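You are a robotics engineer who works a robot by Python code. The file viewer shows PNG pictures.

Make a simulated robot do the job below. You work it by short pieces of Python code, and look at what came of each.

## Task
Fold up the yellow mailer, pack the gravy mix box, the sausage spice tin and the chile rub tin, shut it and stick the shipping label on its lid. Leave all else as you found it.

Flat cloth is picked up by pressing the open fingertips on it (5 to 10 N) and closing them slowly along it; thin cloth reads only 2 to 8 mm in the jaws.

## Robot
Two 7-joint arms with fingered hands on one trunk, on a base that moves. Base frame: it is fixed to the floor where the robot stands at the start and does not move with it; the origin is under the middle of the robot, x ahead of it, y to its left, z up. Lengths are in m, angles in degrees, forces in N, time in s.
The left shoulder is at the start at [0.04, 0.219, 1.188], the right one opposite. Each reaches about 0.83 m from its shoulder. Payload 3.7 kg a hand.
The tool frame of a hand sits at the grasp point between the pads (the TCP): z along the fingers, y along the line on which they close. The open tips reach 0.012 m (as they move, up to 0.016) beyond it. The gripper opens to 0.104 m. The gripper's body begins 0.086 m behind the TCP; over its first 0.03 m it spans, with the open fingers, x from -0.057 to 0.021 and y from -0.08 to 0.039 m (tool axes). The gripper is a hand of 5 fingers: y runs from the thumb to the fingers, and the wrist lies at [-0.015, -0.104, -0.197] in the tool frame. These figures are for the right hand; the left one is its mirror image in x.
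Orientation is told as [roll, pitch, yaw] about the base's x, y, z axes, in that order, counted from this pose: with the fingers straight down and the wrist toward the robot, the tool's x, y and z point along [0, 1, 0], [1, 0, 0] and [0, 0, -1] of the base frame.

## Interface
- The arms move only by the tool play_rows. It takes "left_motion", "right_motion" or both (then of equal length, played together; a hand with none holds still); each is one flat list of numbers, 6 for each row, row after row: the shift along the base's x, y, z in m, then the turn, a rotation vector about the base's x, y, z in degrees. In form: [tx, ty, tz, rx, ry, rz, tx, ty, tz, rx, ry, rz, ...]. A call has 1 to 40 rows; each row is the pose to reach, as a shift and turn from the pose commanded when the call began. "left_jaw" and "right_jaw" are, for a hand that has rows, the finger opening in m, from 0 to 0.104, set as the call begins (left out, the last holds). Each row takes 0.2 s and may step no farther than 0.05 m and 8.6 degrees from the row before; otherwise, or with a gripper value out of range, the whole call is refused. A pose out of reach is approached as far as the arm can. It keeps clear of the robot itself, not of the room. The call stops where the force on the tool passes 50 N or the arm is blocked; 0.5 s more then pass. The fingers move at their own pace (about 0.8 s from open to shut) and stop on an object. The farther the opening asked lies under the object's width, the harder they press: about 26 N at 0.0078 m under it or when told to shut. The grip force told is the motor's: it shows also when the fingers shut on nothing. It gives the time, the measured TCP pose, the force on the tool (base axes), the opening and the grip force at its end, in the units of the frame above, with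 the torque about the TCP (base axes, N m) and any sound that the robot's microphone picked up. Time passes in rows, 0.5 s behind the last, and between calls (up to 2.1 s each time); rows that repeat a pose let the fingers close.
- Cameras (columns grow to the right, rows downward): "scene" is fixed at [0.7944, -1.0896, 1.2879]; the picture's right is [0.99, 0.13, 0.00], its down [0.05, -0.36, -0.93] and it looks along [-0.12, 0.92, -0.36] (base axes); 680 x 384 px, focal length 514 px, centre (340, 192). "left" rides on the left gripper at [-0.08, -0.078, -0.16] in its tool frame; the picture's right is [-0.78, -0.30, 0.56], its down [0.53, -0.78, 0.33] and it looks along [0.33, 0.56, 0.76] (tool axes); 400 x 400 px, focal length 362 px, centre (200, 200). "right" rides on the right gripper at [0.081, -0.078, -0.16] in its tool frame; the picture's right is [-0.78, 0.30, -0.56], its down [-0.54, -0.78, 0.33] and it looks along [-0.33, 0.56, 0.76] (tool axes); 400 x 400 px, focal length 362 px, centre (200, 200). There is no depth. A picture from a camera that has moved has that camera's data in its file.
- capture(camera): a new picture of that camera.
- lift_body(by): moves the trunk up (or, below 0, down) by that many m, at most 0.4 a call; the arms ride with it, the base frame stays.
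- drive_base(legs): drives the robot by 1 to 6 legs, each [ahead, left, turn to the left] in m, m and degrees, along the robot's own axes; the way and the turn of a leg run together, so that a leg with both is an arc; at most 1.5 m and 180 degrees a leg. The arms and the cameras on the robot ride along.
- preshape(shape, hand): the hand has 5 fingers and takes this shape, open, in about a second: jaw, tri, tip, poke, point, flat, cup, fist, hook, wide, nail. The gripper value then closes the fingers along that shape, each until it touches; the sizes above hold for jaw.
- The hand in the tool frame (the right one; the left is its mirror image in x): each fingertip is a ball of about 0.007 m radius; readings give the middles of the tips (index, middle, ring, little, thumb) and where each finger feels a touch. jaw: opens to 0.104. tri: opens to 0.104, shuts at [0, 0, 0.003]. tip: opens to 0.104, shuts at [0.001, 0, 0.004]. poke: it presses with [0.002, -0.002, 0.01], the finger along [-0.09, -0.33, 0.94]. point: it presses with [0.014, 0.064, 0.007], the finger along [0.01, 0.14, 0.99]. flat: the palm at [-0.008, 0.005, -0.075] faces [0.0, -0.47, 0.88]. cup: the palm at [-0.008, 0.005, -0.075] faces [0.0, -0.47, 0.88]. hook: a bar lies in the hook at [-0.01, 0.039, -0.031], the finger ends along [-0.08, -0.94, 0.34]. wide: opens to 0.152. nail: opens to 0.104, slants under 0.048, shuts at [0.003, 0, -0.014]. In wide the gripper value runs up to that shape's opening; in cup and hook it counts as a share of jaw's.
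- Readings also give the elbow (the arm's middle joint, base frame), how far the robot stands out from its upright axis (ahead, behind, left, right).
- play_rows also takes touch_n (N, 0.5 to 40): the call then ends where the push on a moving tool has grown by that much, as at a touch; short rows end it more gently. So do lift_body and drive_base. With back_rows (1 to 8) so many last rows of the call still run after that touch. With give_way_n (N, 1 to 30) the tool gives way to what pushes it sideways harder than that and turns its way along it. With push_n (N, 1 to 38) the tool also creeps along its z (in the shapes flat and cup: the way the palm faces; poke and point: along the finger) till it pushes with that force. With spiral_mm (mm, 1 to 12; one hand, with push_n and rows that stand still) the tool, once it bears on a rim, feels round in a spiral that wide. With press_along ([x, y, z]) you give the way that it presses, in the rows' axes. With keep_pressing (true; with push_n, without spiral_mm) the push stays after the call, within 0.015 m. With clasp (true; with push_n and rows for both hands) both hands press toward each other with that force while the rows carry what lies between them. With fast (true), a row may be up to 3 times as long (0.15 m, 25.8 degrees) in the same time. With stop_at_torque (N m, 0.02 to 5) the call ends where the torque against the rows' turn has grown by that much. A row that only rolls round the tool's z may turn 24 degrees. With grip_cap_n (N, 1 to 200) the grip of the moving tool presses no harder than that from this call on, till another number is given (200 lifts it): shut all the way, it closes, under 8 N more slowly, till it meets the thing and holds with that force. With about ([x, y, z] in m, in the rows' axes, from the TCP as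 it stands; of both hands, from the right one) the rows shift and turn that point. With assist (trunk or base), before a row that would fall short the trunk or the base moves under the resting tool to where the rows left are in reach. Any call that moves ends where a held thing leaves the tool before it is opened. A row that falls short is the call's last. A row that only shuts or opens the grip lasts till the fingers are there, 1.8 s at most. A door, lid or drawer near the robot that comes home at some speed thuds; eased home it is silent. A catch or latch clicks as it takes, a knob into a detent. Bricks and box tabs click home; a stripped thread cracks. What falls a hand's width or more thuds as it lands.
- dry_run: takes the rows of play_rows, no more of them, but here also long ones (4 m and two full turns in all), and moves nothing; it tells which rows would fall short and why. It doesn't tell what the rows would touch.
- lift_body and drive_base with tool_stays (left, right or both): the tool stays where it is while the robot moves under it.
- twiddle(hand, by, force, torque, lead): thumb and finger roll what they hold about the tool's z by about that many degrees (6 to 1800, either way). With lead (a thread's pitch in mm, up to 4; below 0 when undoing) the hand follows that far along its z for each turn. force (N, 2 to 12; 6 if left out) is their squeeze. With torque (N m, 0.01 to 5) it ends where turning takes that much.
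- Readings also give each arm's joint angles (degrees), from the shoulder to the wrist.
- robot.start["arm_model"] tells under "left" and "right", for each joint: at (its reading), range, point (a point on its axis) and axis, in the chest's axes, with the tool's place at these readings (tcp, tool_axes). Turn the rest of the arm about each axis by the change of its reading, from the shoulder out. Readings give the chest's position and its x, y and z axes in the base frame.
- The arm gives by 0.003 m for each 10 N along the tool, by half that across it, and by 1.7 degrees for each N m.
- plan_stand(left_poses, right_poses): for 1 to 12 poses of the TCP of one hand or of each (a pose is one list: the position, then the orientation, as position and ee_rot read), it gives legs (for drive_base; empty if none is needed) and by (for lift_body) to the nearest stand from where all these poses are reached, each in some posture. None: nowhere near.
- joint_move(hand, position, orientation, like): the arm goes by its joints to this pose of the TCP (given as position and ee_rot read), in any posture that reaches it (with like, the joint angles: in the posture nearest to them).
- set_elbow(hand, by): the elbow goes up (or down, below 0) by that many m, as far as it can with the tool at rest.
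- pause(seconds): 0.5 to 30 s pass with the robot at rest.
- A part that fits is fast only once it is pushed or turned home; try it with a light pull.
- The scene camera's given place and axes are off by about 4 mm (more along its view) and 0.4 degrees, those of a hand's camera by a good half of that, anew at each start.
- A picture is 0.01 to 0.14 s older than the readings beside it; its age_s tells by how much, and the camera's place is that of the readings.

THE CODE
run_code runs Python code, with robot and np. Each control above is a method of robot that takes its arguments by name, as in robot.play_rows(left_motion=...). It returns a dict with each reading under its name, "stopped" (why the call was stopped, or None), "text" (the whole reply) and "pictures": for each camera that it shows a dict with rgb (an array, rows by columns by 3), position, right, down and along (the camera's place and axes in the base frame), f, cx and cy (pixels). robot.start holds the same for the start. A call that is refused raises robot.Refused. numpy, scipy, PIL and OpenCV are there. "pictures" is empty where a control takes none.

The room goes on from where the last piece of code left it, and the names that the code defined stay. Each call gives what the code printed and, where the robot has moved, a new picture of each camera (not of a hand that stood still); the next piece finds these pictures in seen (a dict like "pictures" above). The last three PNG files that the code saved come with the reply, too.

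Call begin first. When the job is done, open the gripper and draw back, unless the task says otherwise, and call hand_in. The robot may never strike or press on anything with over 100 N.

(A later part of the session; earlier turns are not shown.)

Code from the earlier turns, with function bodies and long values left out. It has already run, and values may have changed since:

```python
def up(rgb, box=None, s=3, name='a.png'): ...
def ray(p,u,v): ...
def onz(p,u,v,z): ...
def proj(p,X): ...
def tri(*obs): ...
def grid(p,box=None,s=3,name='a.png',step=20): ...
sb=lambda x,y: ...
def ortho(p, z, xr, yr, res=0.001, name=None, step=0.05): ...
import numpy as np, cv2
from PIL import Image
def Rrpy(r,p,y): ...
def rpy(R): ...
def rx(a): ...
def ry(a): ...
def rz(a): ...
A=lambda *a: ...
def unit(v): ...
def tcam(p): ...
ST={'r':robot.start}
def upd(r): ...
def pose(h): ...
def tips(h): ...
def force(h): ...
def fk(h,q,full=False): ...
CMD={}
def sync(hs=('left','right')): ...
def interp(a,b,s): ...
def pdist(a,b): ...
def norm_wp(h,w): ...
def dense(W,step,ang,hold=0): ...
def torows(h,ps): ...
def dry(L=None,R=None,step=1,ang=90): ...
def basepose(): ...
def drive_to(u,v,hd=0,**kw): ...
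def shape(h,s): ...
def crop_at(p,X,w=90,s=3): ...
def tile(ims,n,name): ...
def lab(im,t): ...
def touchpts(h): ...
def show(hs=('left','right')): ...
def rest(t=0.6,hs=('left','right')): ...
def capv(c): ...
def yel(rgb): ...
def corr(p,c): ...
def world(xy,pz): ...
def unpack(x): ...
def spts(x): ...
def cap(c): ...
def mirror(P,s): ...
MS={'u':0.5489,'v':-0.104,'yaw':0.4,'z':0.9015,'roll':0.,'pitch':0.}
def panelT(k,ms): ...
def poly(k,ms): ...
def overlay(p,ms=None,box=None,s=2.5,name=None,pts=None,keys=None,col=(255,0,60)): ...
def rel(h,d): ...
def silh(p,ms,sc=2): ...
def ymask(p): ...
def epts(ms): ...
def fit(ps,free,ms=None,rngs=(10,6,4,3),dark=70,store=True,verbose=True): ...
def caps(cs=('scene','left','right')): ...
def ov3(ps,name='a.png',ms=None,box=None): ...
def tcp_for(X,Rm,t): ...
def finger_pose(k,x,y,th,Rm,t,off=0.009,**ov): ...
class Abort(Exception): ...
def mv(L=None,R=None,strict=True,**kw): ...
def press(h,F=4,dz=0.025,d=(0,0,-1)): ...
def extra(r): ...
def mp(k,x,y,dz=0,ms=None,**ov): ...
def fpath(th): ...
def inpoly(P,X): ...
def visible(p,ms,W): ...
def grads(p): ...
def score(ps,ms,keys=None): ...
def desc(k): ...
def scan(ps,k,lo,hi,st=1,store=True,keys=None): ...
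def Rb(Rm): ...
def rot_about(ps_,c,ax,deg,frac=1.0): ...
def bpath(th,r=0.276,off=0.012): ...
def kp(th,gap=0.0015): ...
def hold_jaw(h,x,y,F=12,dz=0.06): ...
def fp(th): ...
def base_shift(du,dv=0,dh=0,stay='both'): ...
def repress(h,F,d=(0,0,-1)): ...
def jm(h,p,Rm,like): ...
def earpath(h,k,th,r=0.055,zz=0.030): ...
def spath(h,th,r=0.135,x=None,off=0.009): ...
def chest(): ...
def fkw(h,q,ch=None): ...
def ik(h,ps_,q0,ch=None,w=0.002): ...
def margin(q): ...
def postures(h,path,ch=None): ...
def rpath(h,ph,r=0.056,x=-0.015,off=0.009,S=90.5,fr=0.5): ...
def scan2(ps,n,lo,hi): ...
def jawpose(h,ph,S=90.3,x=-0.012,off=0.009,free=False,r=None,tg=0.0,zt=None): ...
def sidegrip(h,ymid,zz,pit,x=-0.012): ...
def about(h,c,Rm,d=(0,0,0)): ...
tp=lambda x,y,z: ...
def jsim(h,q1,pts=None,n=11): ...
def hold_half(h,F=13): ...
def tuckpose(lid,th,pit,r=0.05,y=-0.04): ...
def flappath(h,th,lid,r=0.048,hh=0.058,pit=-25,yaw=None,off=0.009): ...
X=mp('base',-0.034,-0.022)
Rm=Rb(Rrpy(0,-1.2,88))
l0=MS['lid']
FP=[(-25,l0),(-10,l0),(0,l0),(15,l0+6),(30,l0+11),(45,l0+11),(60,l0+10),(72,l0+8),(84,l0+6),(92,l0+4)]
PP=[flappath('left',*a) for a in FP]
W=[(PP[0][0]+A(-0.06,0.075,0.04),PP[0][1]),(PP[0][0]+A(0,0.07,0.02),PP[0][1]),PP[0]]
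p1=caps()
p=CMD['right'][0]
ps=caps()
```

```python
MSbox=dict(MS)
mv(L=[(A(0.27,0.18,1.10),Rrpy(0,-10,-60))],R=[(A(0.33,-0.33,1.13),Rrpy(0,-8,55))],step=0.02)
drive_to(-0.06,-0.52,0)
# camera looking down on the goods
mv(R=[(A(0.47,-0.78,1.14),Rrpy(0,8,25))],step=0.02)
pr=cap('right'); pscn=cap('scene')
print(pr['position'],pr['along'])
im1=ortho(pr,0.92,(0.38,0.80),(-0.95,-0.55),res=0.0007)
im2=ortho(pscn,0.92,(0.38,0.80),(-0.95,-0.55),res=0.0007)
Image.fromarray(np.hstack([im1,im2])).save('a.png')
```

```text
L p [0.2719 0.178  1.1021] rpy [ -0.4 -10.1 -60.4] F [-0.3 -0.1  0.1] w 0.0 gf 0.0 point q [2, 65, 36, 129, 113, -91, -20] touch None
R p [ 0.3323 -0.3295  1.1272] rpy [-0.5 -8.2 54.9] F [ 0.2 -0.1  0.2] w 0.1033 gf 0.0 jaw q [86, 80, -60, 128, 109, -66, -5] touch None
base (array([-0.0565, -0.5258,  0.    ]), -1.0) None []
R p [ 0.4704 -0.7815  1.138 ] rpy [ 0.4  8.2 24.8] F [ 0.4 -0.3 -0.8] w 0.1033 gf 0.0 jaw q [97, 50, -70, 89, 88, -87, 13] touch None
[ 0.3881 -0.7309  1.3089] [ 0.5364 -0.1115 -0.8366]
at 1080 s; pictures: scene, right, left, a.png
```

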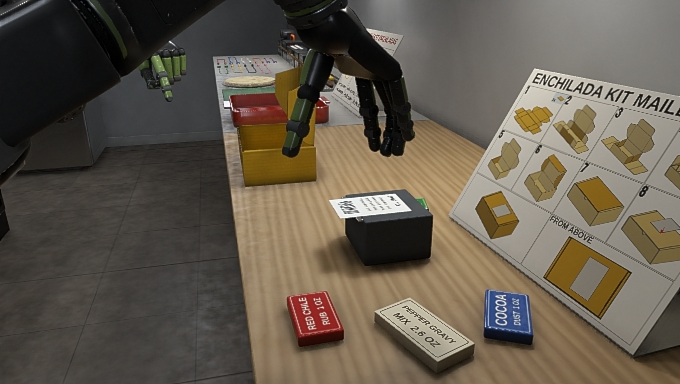

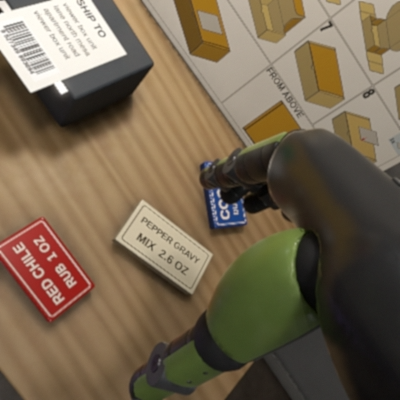

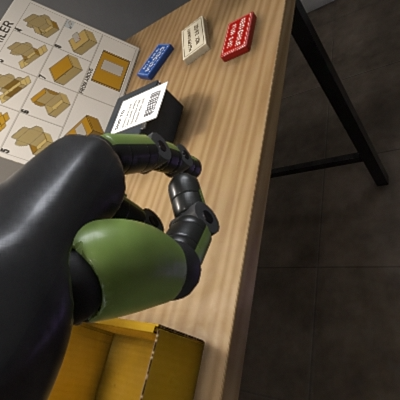

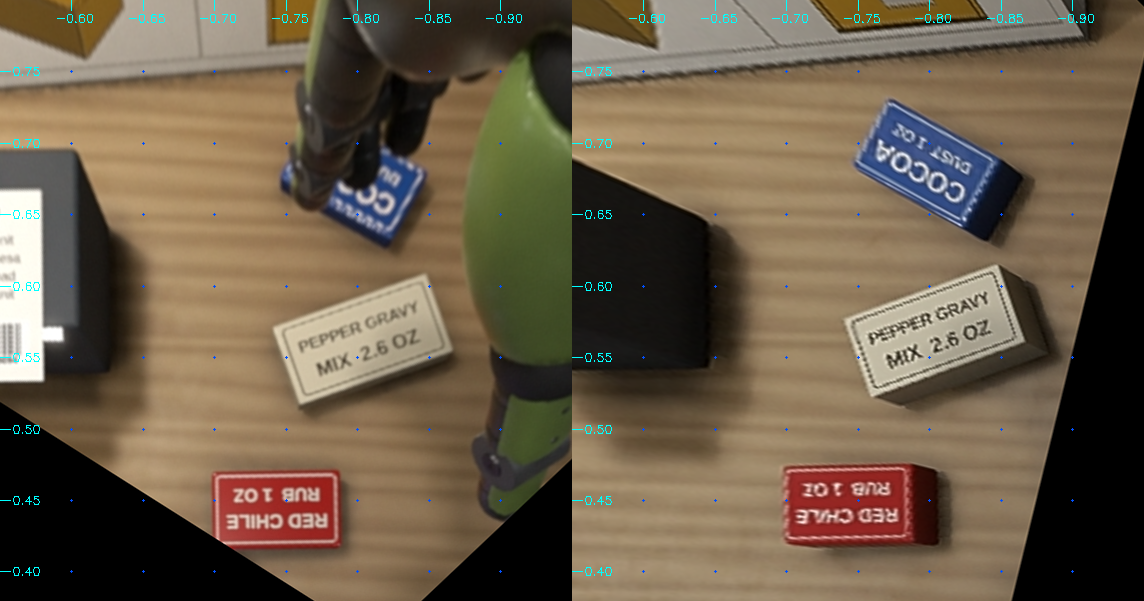

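```python
def rect(c,yaw,L,W,z):
    return [A(c[0],c[1],z)+rz(yaw)@A(a*W/2,b*L/2,0) for a,b in((1,1),(1,-1),(-1,-1),(-1,1))]
def drawrects(p,rs,s=2,box=None,pts=()):
    im=overlay(p,keys=[],s=s,box=box,pts=list(pts)); b=(0,0) if box is None else box[:2]
    for r in rs:
        q=((proj(p,np.array(r))-b)*s*16).astype(np.int32); cv2.polylines(im,[q],True,(0,255,0),1,cv2.LINE_AA,4)
    return im
GR=dict(c=(0.5635,-0.8045),yaw=18.6,L=0.114,W=0.0585,h=0.018)
CH=dict(c=(0.4445,-0.7436),yaw=0.5,L=0.089,W=0.054,h=0.018)
def gpose(o,z,dx=0.004,pit=0):
    Rm=Rrpy(0,pit,o['yaw']); return (A(*o['c'],z)+Rm[:,0]*dx,Rm)
r=dry(R=[gpose(GR,1.0),gpose(GR,0.914)])
mv(R=[gpose(GR,1.06),gpose(GR,0.985)],rj=0.078,step=0.02)
pr2=cap('right'); pscn=cap('scene')
rs=[rect(o['c'],o['yaw'],o['L'],o['W'],0.9+o['h']) for o in(GR,CH)]+[rect(o['c'],o['yaw'],o['L'],o['W'],0.9) for o in(GR,CH)]
Image.fromarray(np.vstack([np.hstack([drawrects(pr,rs,s=1.5),drawrects(pr2,rs,s=1.5)]),drawrects(pscn,rs,s=4,box=(260,244,560,384))])).save('a.png')
```

```text
every row is in reach
right fingertips at the last pose, as now bent (base frame): [[0.854, -0.504, 0.91], [0.866, -0.516, 0.909], [0.877, -0.528, 0.912], [0.884, -0.543, 0.931], [0.768, -0.583, 0.91]]
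R p [ 0.5621 -0.8022  0.9815] rpy [ 0.   0.  18.6] F [-0.2  0.8 -0.1] w 0.0765 gf 0.0 jaw q [77, 48, -72, 78, 73, -60, 11] touch None
at 1083 s; pictures: scene, right, a.png
```

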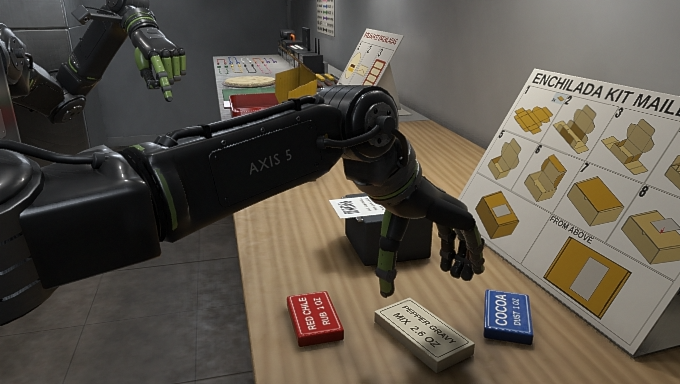

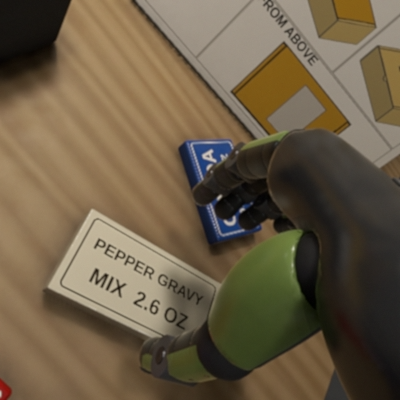

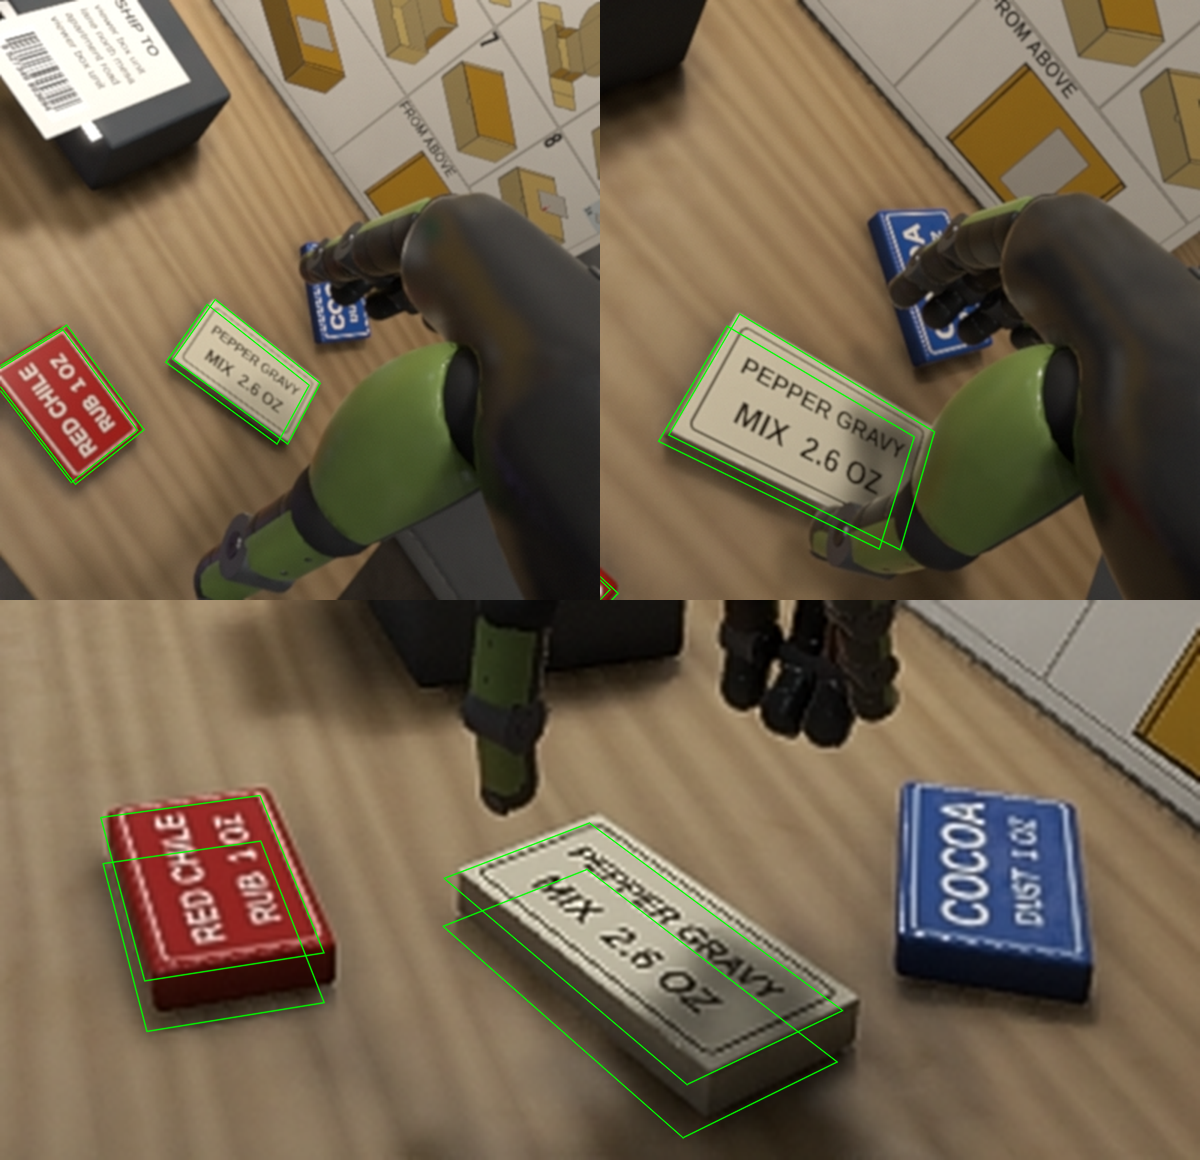

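```python
def pick(o,cap_n=8,dx=0.004,h='right'):
    sync(h)
    mv(R=[gpose(o,0.935,dx)],step=0.012,quiet=True); sync(h)
    r=mv(R=[gpose(o,0.906,dx)],step=0.002,touch_n=2.0); sync(h)
    z=pose(h)[0][2]; print('touch z',z,r['stopped'])
    if z>0.919: raise Abort('early touch')
    mv(R=[rel(h,(0,0,0.0015))],quiet=True,strict=False)
    mv(R=[rel(h,(0,0,0))],rj=0.0,hold=6,grip_cap_n=cap_n)
    mv(R=[rel(h,(0,0,0.03))],step=0.006,hold=3)
pick(GR)
pr2=cap('right'); pscn=cap('scene')
Image.fromarray(np.hstack([drawrects(pr2,[],s=1.4),drawrects(pscn,[],s=4,box=(330,244,530,384))])).save('a.png')
```

```text
R p [ 0.5629 -0.8006  0.9117] rpy [ 0.1 -0.1 18.5] F [-1.2 -0.8  0.9] w 0.0764 gf 0.1 jaw q [70, 46, -73, 76, 70, -52, 11] touch [None, [0.6099, -0.7936, 0.8998], None, None, None]
touch z 0.9117 stopped in row 15 (right hand): the force on the tool changed by as much as was asked; the commanded pose now lies on the row's line, as far along as the tool got
R p [ 0.561  -0.8009  0.9138] rpy [-0.1  0.1 18.5] F [-0.1  0.1  0. ] w 0.0 gf 7.8 jaw q [70, 46, -73, 76, 70, -52, 11] touch None
R p [ 0.5614 -0.8019  0.9418] rpy [-0.1  0.1 18.5] F [-0.3 -0.1 -0.2] w 0.0 gf 7.9 jaw q [72, 47, -72, 77, 71, -56, 11] touch None
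at 1094 s; pictures: scene, right, a.png
```

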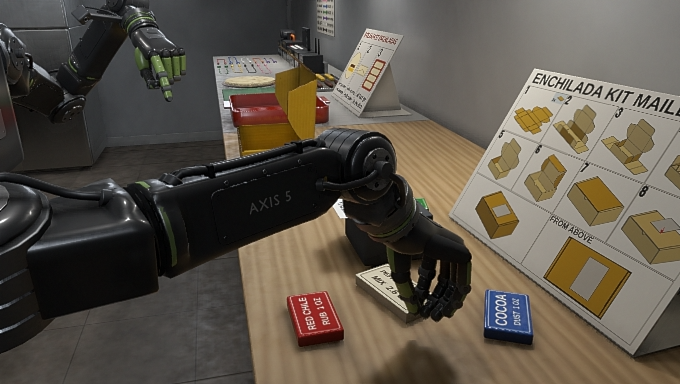

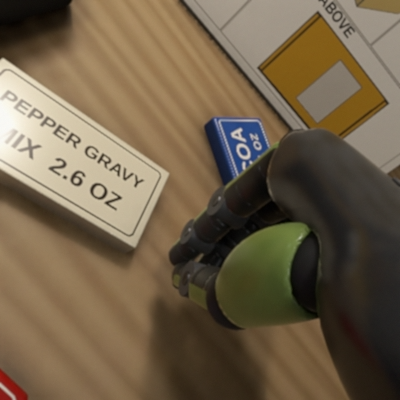

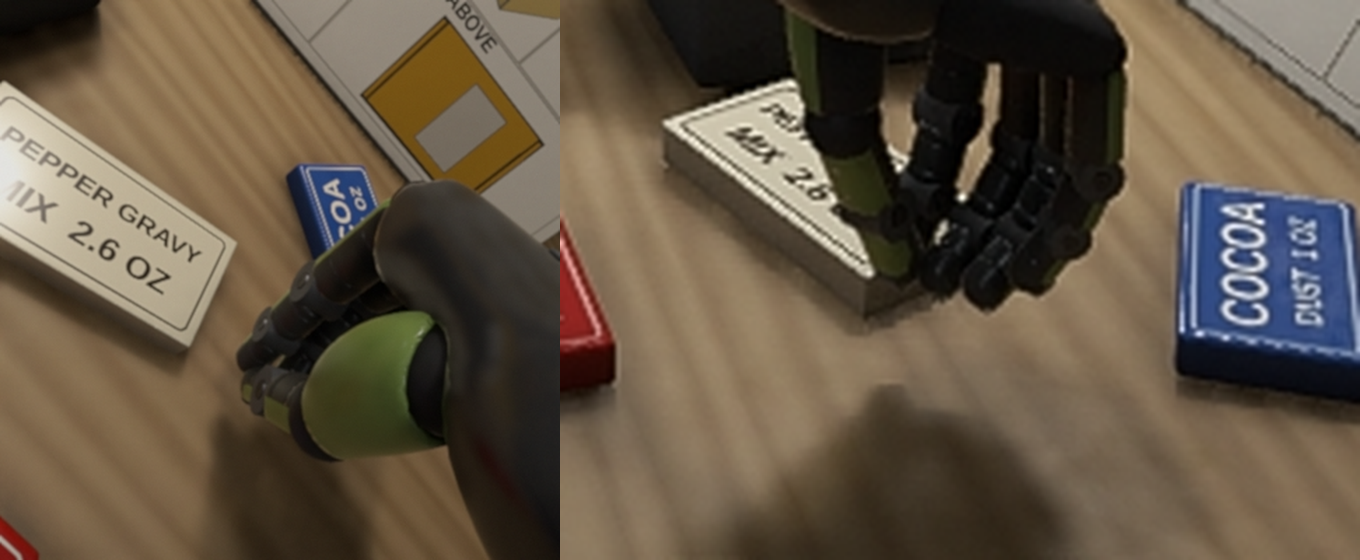

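```python
print(ST['r']['right_fingertips'])
mv(R=[rel('right',(0,0,0.04)),(A(0.53,-0.77,1.05),Rrpy(0,4,18))],step=0.02)
mv(R=[rel('right',(0,0,0))],rj=0.09,hold=4,grip_cap_n=200)
pr=cap('right'); pscn=cap('scene')
im1=ortho(pr,0.917,(0.38,0.75),(-0.90,-0.55),res=0.0006)
im2=ortho(pscn,0.917,(0.38,0.75),(-0.90,-0.55),res=0.0006)
Image.fromarray(np.hstack([im1,im2])).save('a.png')
```

```text
[[0.0059, 0.0053, 0.004], [-0.0112, 0.0025, 0.005], [-0.0267, 0.0043, -0.0001], [-0.0429, 0.0062, -0.0125], [-0.0014, -0.0046, 0.0016]]
R p [ 0.5291 -0.7698  1.0495] rpy [-0.1  3.9 17.8] F [0.4 0.5 1. ] w 0.0 gf 8.1 jaw q [85, 47, -71, 86, 74, -73, 19] touch None
R p [ 0.529  -0.7693  1.0489] rpy [-0.   4.  17.8] F [0.2 0.3 0.1] w 0.0913 gf 0.1 jaw q [85, 47, -71, 85, 74, -73, 19] touch None
at 1098 s; pictures: scene, right, a.png
```

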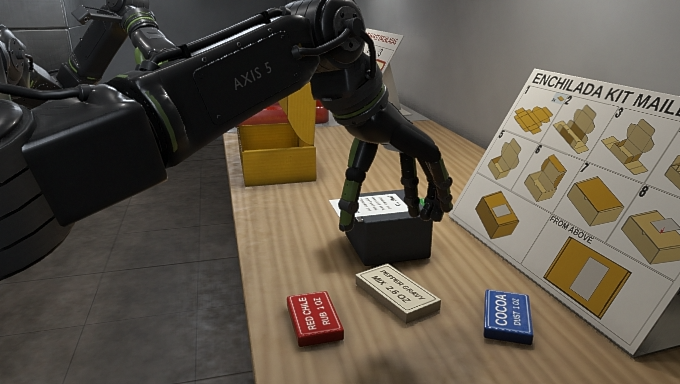

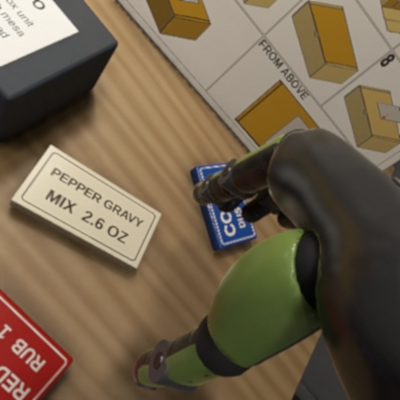

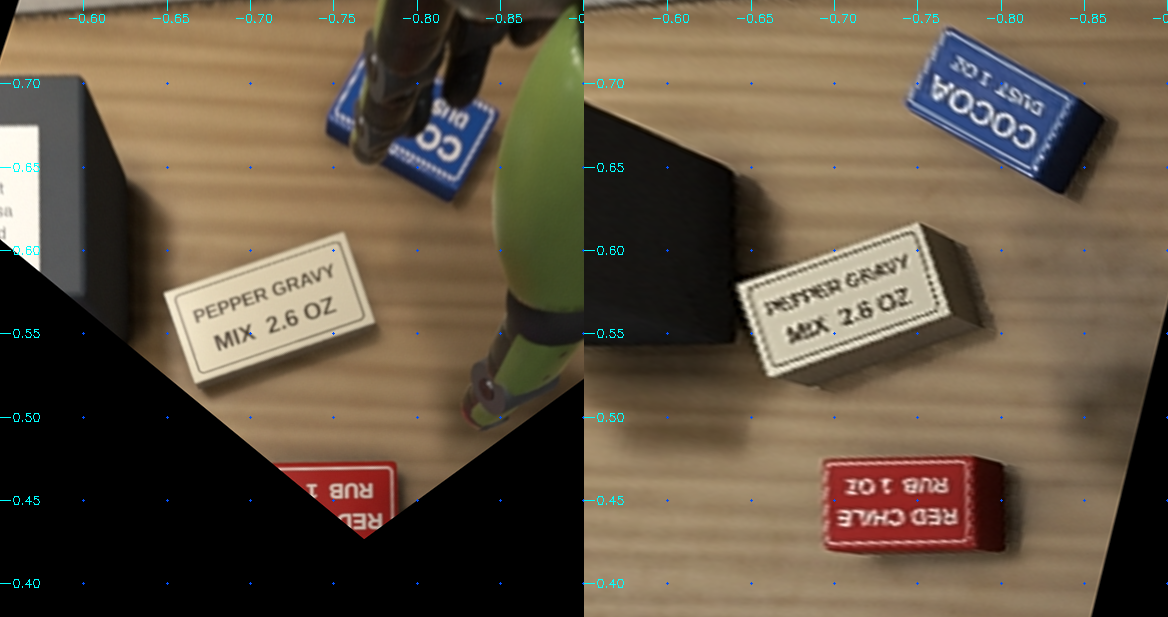

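```python
GR.update(c=(0.5648,-0.7123),yaw=18.8,h=0.017)
sync('right')
mv(R=[gpose(GR,1.02),gpose(GR,0.96)],rj=0.08,step=0.02); sync('right')
pa=cap('right')
mv(R=[gpose(GR,0.93)],step=0.01,quiet=True); sync('right')
r=mv(R=[gpose(GR,0.9135)],step=0.003,touch_n=2.0); sync('right')
pr2=cap('right'); pscn=cap('scene')
rs=[rect(o['c'],o['yaw'],o['L'],o['W'],0.9+o['h']) for o in(GR,)]
Image.fromarray(np.hstack([drawrects(pa,rs,s=1.5),drawrects(pr2,rs,s=1.5)])).save('a.png')
```

```text
R p [ 0.5647 -0.7088  0.9627] rpy [ 0.1 -0.1 19. ] F [ 0.3  0.2 -1. ] w 0.08 gf 0.0 jaw q [75, 38, -74, 80, 64, -60, 24] touch None
R p [ 0.563  -0.7095  0.9129] rpy [-0.4  0.5 18.9] F [-0.7 -1.1  0. ] w 0.08 gf 0.0 jaw q [71, 37, -75, 79, 60, -56, 24] touch None
at 1103 s; pictures: scene, right, a.png
```

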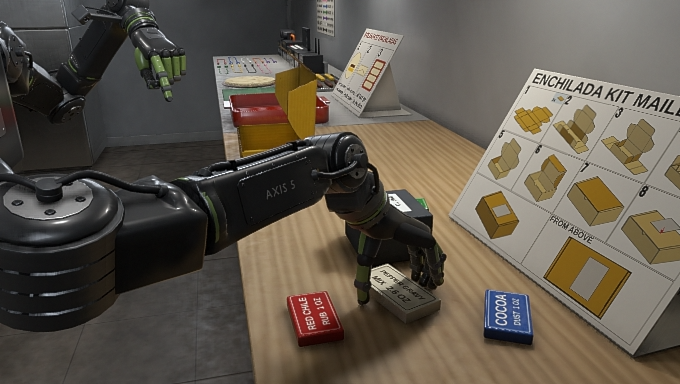

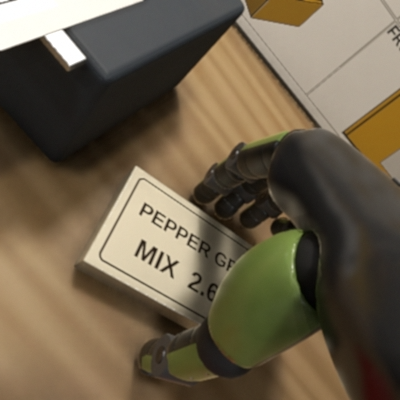

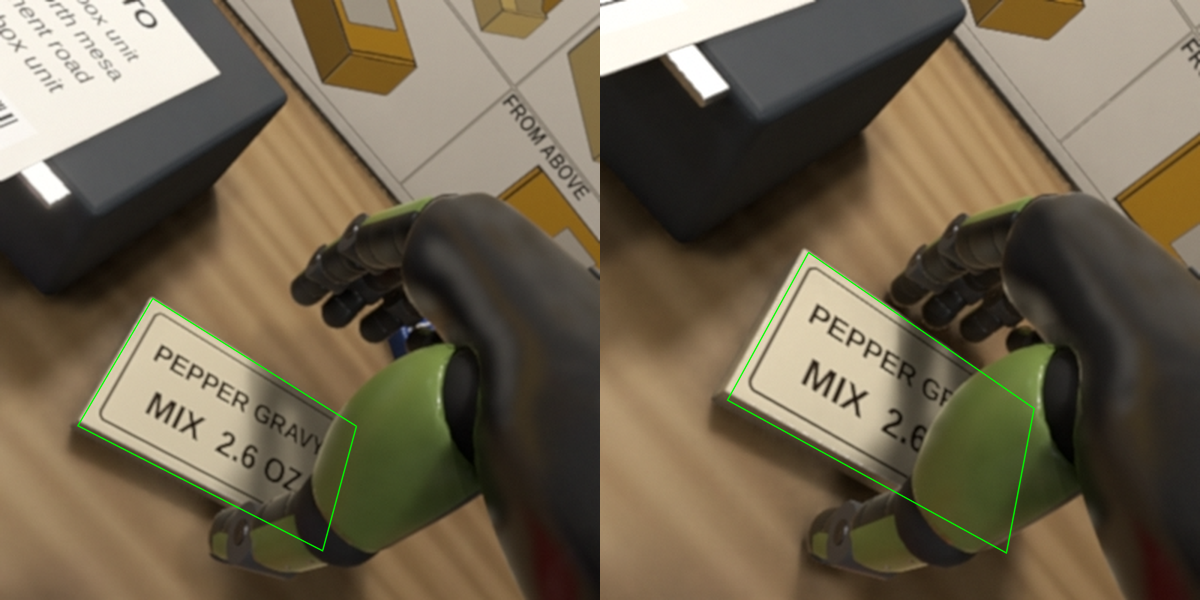

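```python
mv(R=[rel('right',(0,0,0.0005))],rj=0.045,hold=6,grip_cap_n=7)
w=ST['r']['right_gripper_width']; assert 0.05<w<0.064,w
mv(R=[rel('right',(0,0,0.03))],step=0.006,hold=3)
pr2=cap('right'); pscn=cap('scene')
Image.fromarray(np.hstack([drawrects(pr2,[],s=1.4),drawrects(pscn,[],s=4,box=(310,220,510,360))])).save('a.png')
```

```text
R p [ 0.563  -0.7094  0.9127] rpy [-0.4  0.5 18.9] F [-0.2 -0.1  0.1] w 0.053 gf 6.9 jaw q [71, 37, -75, 79, 60, -56, 24] touch [[0.5874, -0.695, 0.9087], [0.5921, -0.7117, 0.9083], [0.5976, -0.7275, 0.9117], None, [0.5346, -0.7188, 0.9104]]
R p [ 0.5639 -0.7106  0.9446] rpy [-0.4  0.5 18.9] F [-0.2  0.2 -0.8] w 0.053 gf 6.9 jaw q [73, 38, -74, 80, 62, -59, 24] touch [[0.5889, -0.6967, 0.9401], [0.5929, -0.7121, 0.9404], [0.5993, -0.7284, 0.945], None, [0.5355, -0.7212, 0.9419]]
at 1107 s; pictures: scene, right, a.png
```

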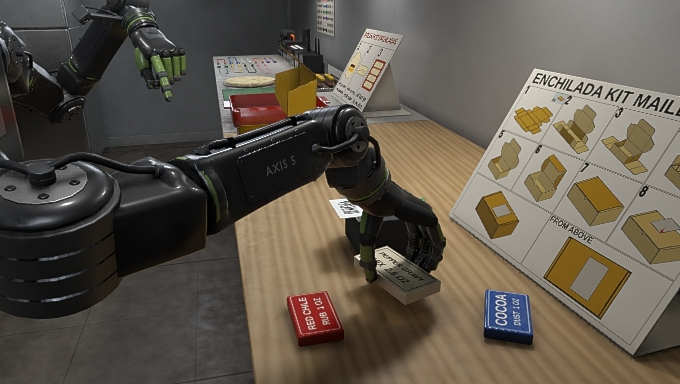

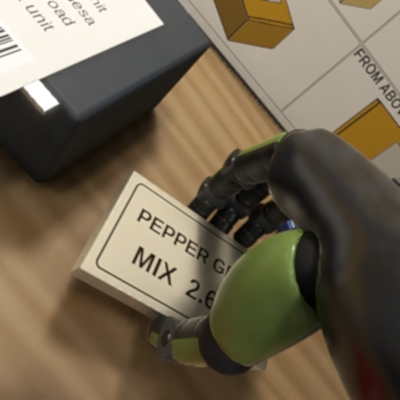

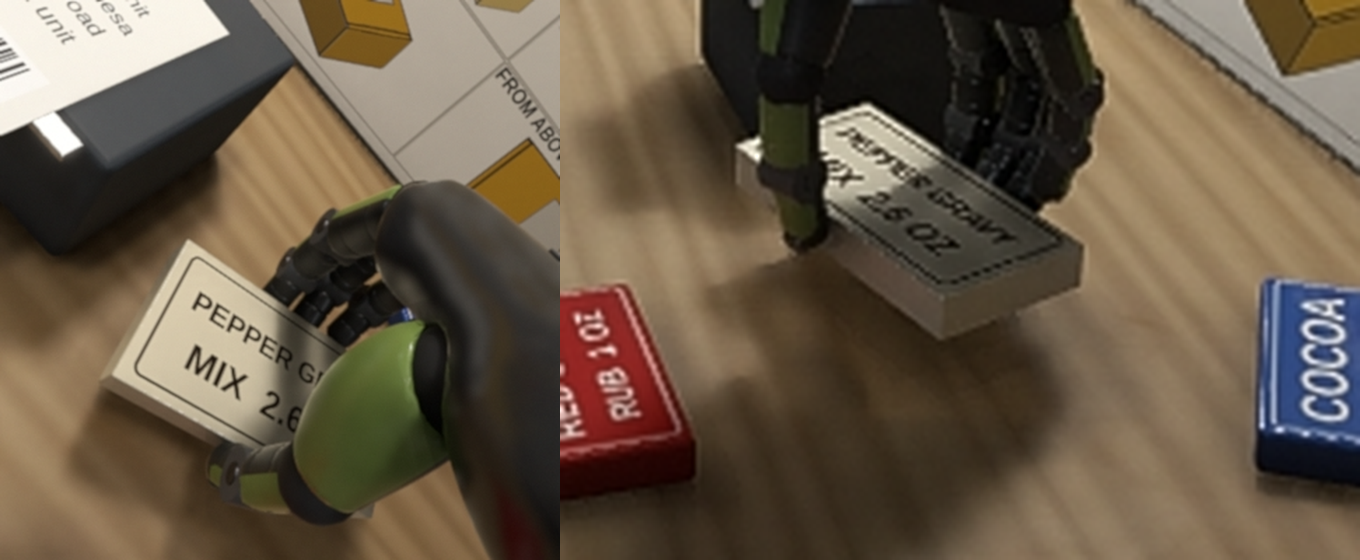

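```python
mv(R=[A(0.555,-0.715,1.03),(A(0.42,-0.66,1.04),Rrpy(0,0,5))],step=0.015)
drive_to(-0.05,-0.16,0); show('right')
ps=caps(); fit(ps,['u','v','yaw','lid','B','tuck'],dark=0,rngs=(6,4,3))
Rm=Rb(Rrpy(0,0,0))
mv(R=[(mp('base',-0.06,-0.12,0.135),Rm),mp('base',-0.045,0.0,0.125)],step=0.015)
ps=caps(); fit(ps,['u','v','yaw'],dark=0,rngs=(4,3)); ov3(ps,box=(180,20,480,200))
```

```text
R p [ 0.4185 -0.6599  1.0424] rpy [-0.1 -0.2  5. ] F [-0.3 -0.2 -0.7] w 0.0529 gf 7.1 jaw q [82, 44, -72, 120, 56, -88, 65] touch [[0.446, -0.6517, 1.0389], [0.4475, -0.6682, 1.0384], [0.4477, -0.6855, 1.0429], None, [0.389, -0.6623, 1.0392]]
base (array([-0.054 , -0.1526,  0.    ]), 0.09999999999999787) None []
R p [ 0.4261 -0.2818  1.0421] rpy [ 0.  -0.1  5.6] F [ 0.6 -0.6 -0.6] w 0.0529 gf 6.9 jaw q [82, 44, -72, 119, 56, -88, 65] touch [[0.4535, -0.2725, 1.0376], [0.4552, -0.2908, 1.0378], [0.4558, -0.307, 1.0425], None, [0.396, -0.2848, 1.0383]]
fit {'u': 0.4755, 'v': -0.1016, 'yaw': -0.8, 'lid': -5.6, 'B': 90.9, 'tuck': 55.3} n [283, 153, 56] med 0.54
R p [ 0.4311 -0.1001  1.0248] rpy [ 0.1  0.  -0.7] F [-0.   0.2  0.3] w 0.0529 gf 6.9 jaw q [84, 10, -78, 100, 48, -99, 83] touch [[0.4593, -0.0953, 1.0205], [0.4588, -0.1114, 1.0211], [0.4574, -0.1284, 1.0258], None, [0.401, -0.0995, 1.0218]]
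fit {'u': 0.4755, 'v': -0.0979, 'yaw': -0.6} n [310, 112, 60] med 0.47
at 1117 s; pictures: scene, right, left, a.png
```

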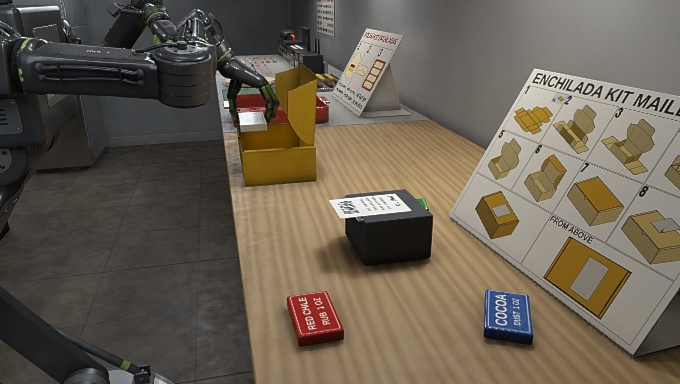

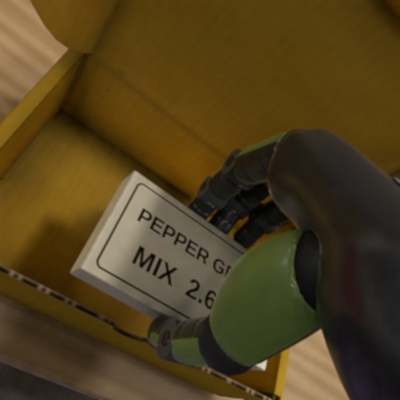

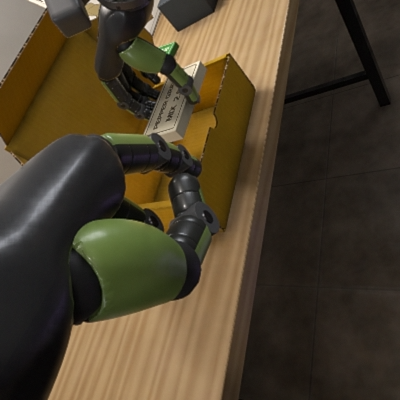

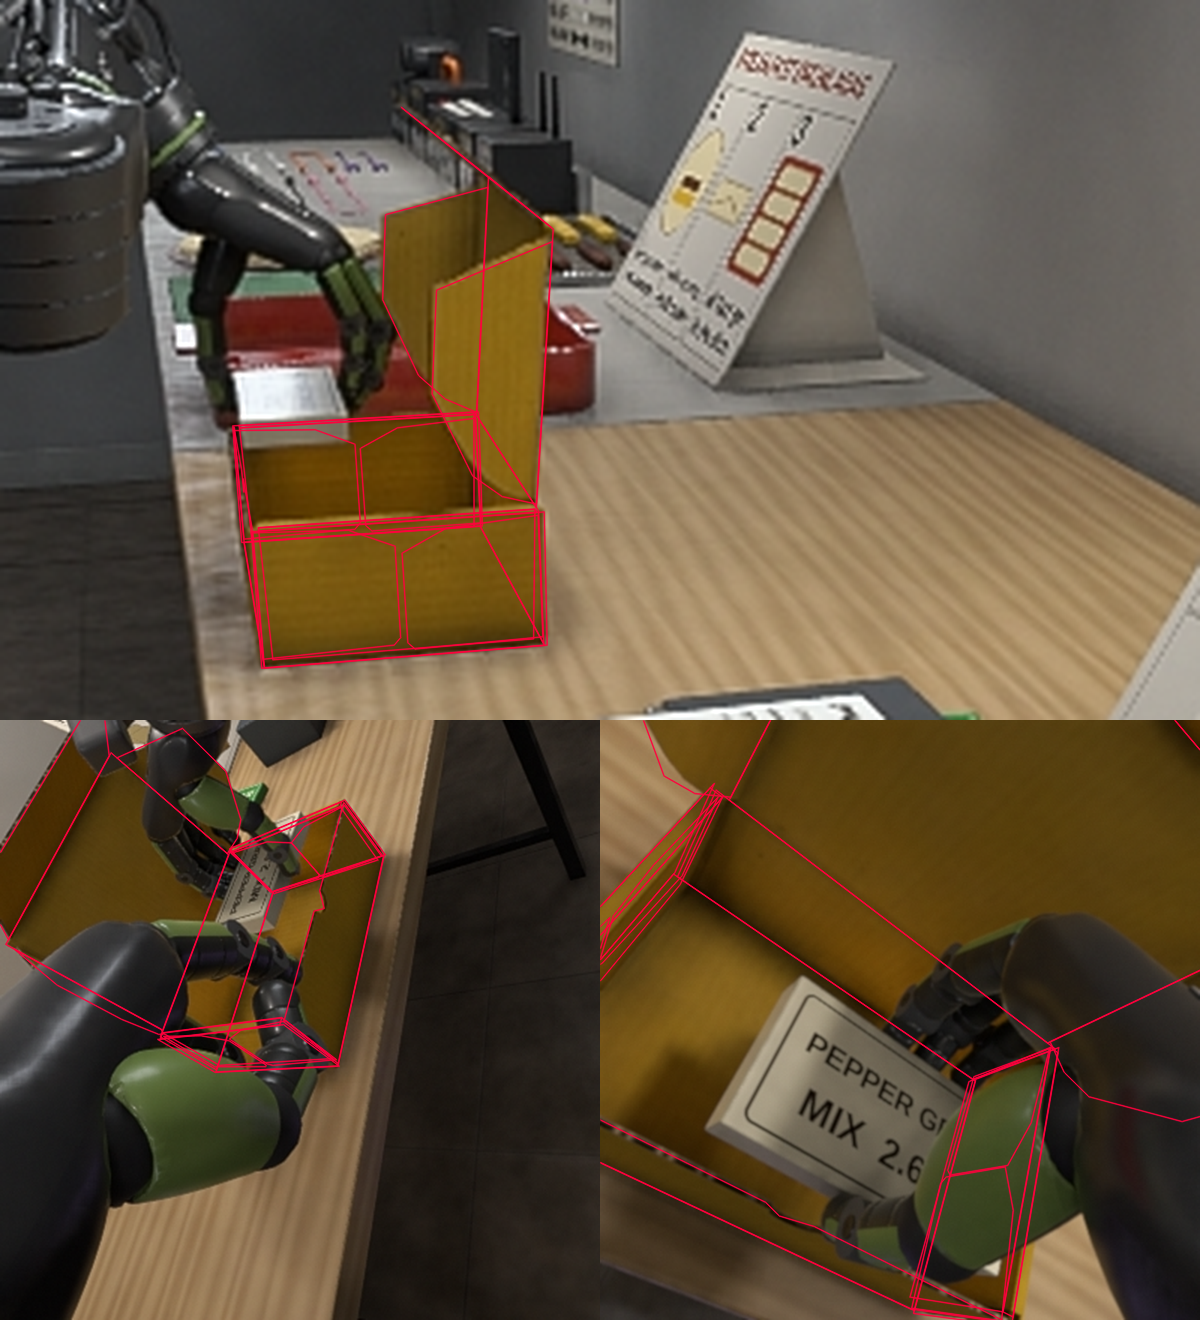

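```python
def place(x,y,zexp,wopen):
    sync('right'); Rm=Rb(Rrpy(0,0,0))
    mv(R=[(mp('base',x-0.012,y,0.10),Rm),mp('base',x,y,0.08),mp('base',x,y,zexp+0.012)],step=0.012)
    sync('right'); X=mp('base',x,y,zexp-0.008)
    r=mv(R=[X],step=0.002,touch_n=2.0); print(r['stopped']); sync('right')
    mv(R=[rel('right',(0,0,0.0005))],rj=wopen,hold=5,strict=False)
    sync('right')
    mv(R=[rel('right',(0,0,0.03))],step=0.008,quiet=True)
    mv(R=[mp('base',x-0.008,y,0.10),mp('base',-0.05,y-0.01,0.13)],step=0.015)
place(0.008,0.003,0.0135,0.070)
ps=caps(); ov3(ps,box=(180,20,480,200))
```

```text
R p [ 0.4822 -0.096   0.9291] rpy [ 0.1  0.  -0.7] F [-0.2  0.2 -2.1] w 0.052 gf 6.6 jaw q [76, 8, -85, 86, 39, -84, 80] touch [[0.5104, -0.0916, 0.9254], [0.5097, -0.1066, 0.9253], [0.5086, -0.1241, 0.9289], None, [0.4524, -0.0966, 0.9258]]
R p [ 0.4831 -0.0953  0.9168] rpy [ 0.1  0.  -0.7] F [-0.7 -0.4  1.1] w 0.0524 gf 6.6 jaw q [74, 7, -86, 85, 38, -83, 80] touch [[0.5114, -0.0906, 0.9132], [0.5108, -0.1069, 0.9132], [0.51, -0.1232, 0.9169], None, [0.4534, -0.0943, 0.9137]]
stopped in row 8 (right hand): the force on the tool changed by as much as was asked; the commanded pose now lies on the row's line, as far along as the tool got
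R p [ 0.4823 -0.0955  0.9173] rpy [ 0.1  0.  -0.7] F [ 0.2 -0.1 -0.1] w 0.0709 gf 0.1 jaw q [74, 7, -86, 85, 38, -83, 80] touch None
R p [ 0.4272 -0.103   1.0319] rpy [ 0.2 -0.1 -0.7] F [ 0.   0.6 -0.2] w 0.0709 gf 0.0 jaw q [82, 10, -77, 101, 47, -100, 83] touch None
at 1127 s; pictures: scene, right, a.png
```

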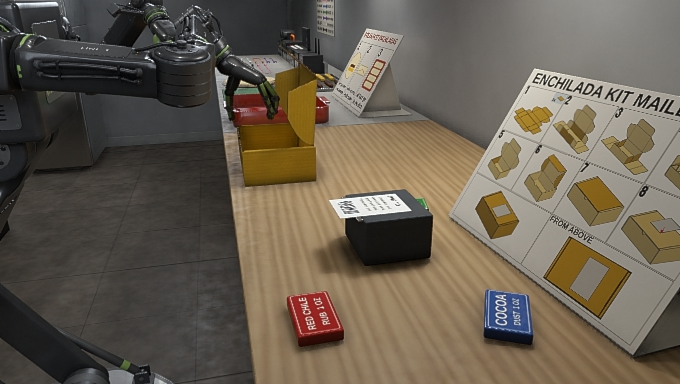

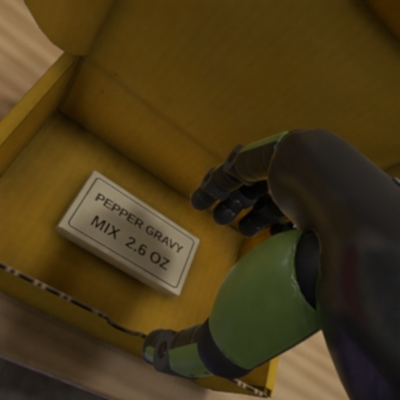

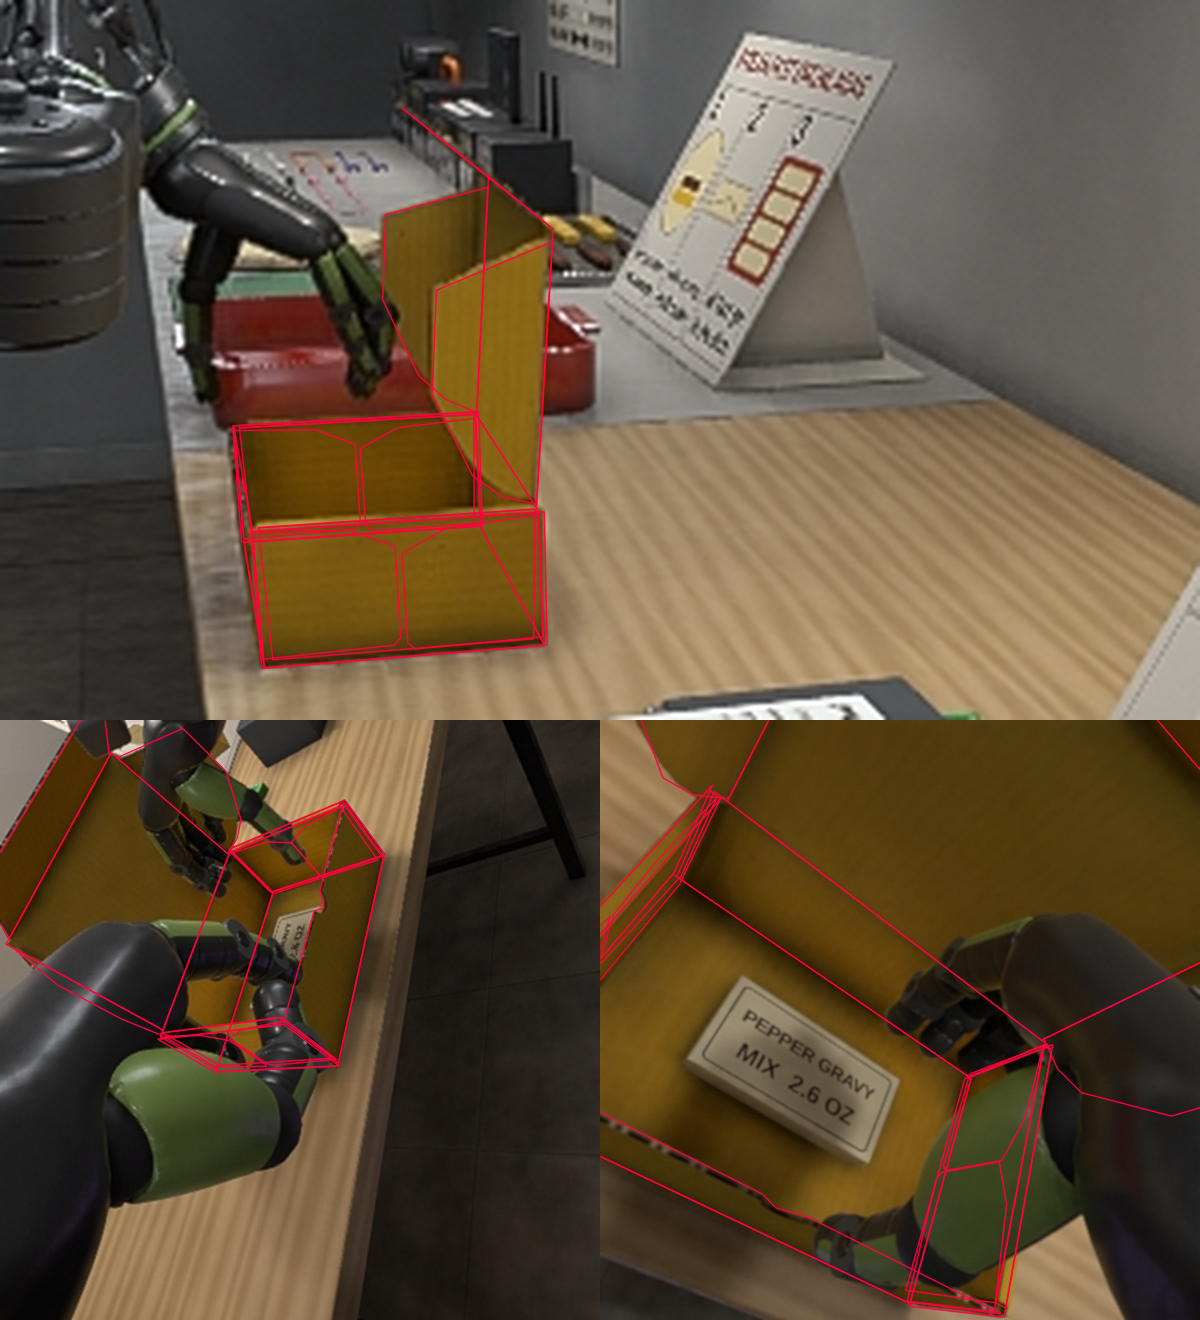

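```python
mv(R=[A(0.40,-0.15,1.05),(A(0.41,-0.30,1.09),Rrpy(0,0,20))],step=0.02,quiet=True)
mv(R=[(A(0.52,-0.40,1.11),Rrpy(0,2,30))],step=0.02,quiet=True)
drive_to(0.03,-0.17,0)
mv(R=[(A(0.64,-0.44,1.09),Rrpy(0,4,35))],step=0.02,rj=0.10)
pr=cap('right'); pscn=cap('scene'); pl=cap('left')
im1=ortho(pr,0.917,(0.50,0.85),(-0.62,-0.27),res=0.0006)
Image.fromarray(np.hstack([im1,cv2.resize(np.asarray(pr['rgb']),(584,584))[:im1.shape[0]]])).save('a.png')
```

```text
base (array([ 0.0322, -0.1732,  0.    ]), -0.10000000000000142) None []
R p [ 0.6398 -0.4388  1.0902] rpy [-0.1  4.  34.7] F [-0.2 -0.6 -0.5] w 0.096 gf 0.1 jaw q [87, 43, -63, 69, 84, -80, -11] touch None
at 1135 s; pictures: scene, right, left, a.png
```

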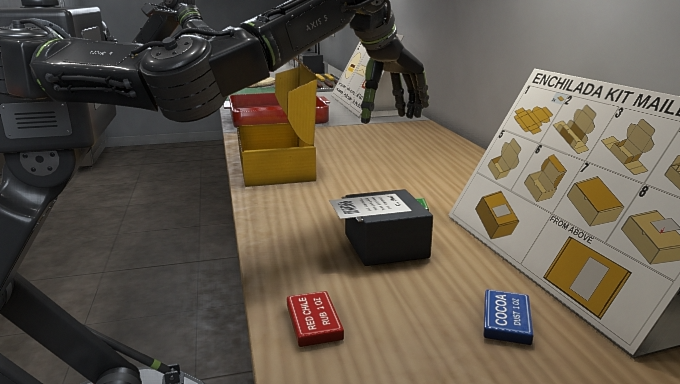

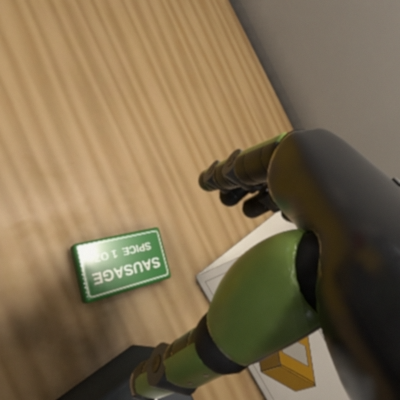

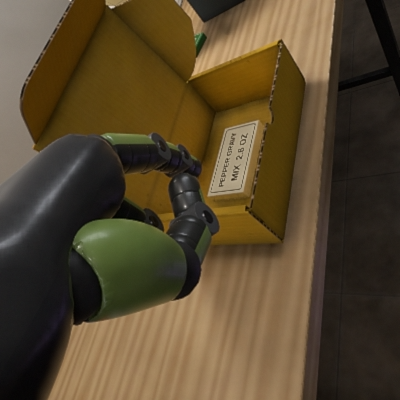

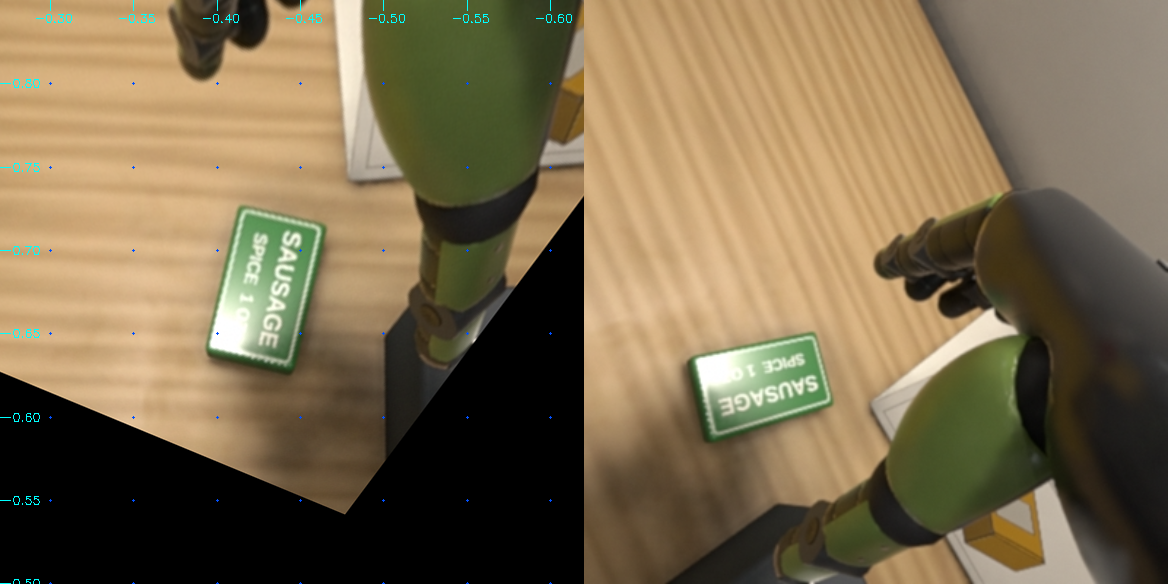

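```python
SA=dict(c=(0.678,-0.430),yaw=78,L=0.090,W=0.0545,h=0.017)
mv(L=[rel('left',(-0.04,0.03,0))],quiet=True)
base_shift(0.05,-0.09,0,stay='both')
r=dry(R=[gpose(SA,1.06),gpose(SA,0.913)])
assert 'every row' in r['text']
mv(R=[gpose(SA,1.06),gpose(SA,1.0)],rj=0.076,step=0.02); sync('right')
pa=cap('right'); pscn=cap('scene')
rs=[rect(o['c'],o['yaw'],o['L'],o['W'],0.9+o['h']) for o in(SA,)]
Image.fromarray(np.hstack([drawrects(pa,rs,s=1.5),drawrects(pscn,rs,s=3,box=(290,70,490,270))])).save('a.png')
```

```text
base (array([ 0.0773, -0.2607,  0.    ]), -0.10000000000000142) None []
every row is in reach
right fingertips at the last pose, as now bent (base frame): [[0.768, -0.103, 0.911], [0.785, -0.101, 0.91], [0.802, -0.098, 0.913], [0.816, -0.097, 0.933], [0.792, -0.216, 0.912]]
R p [ 0.6728 -0.4291  1.    ] rpy [ 0.1 -0.1 77.7] F [-1.1  0.1 -0.1] w 0.078 gf 0.0 jaw q [76, 31, -60, 60, 98, -81, -54] touch None
at 1142 s; pictures: scene, right, left, a.png
```

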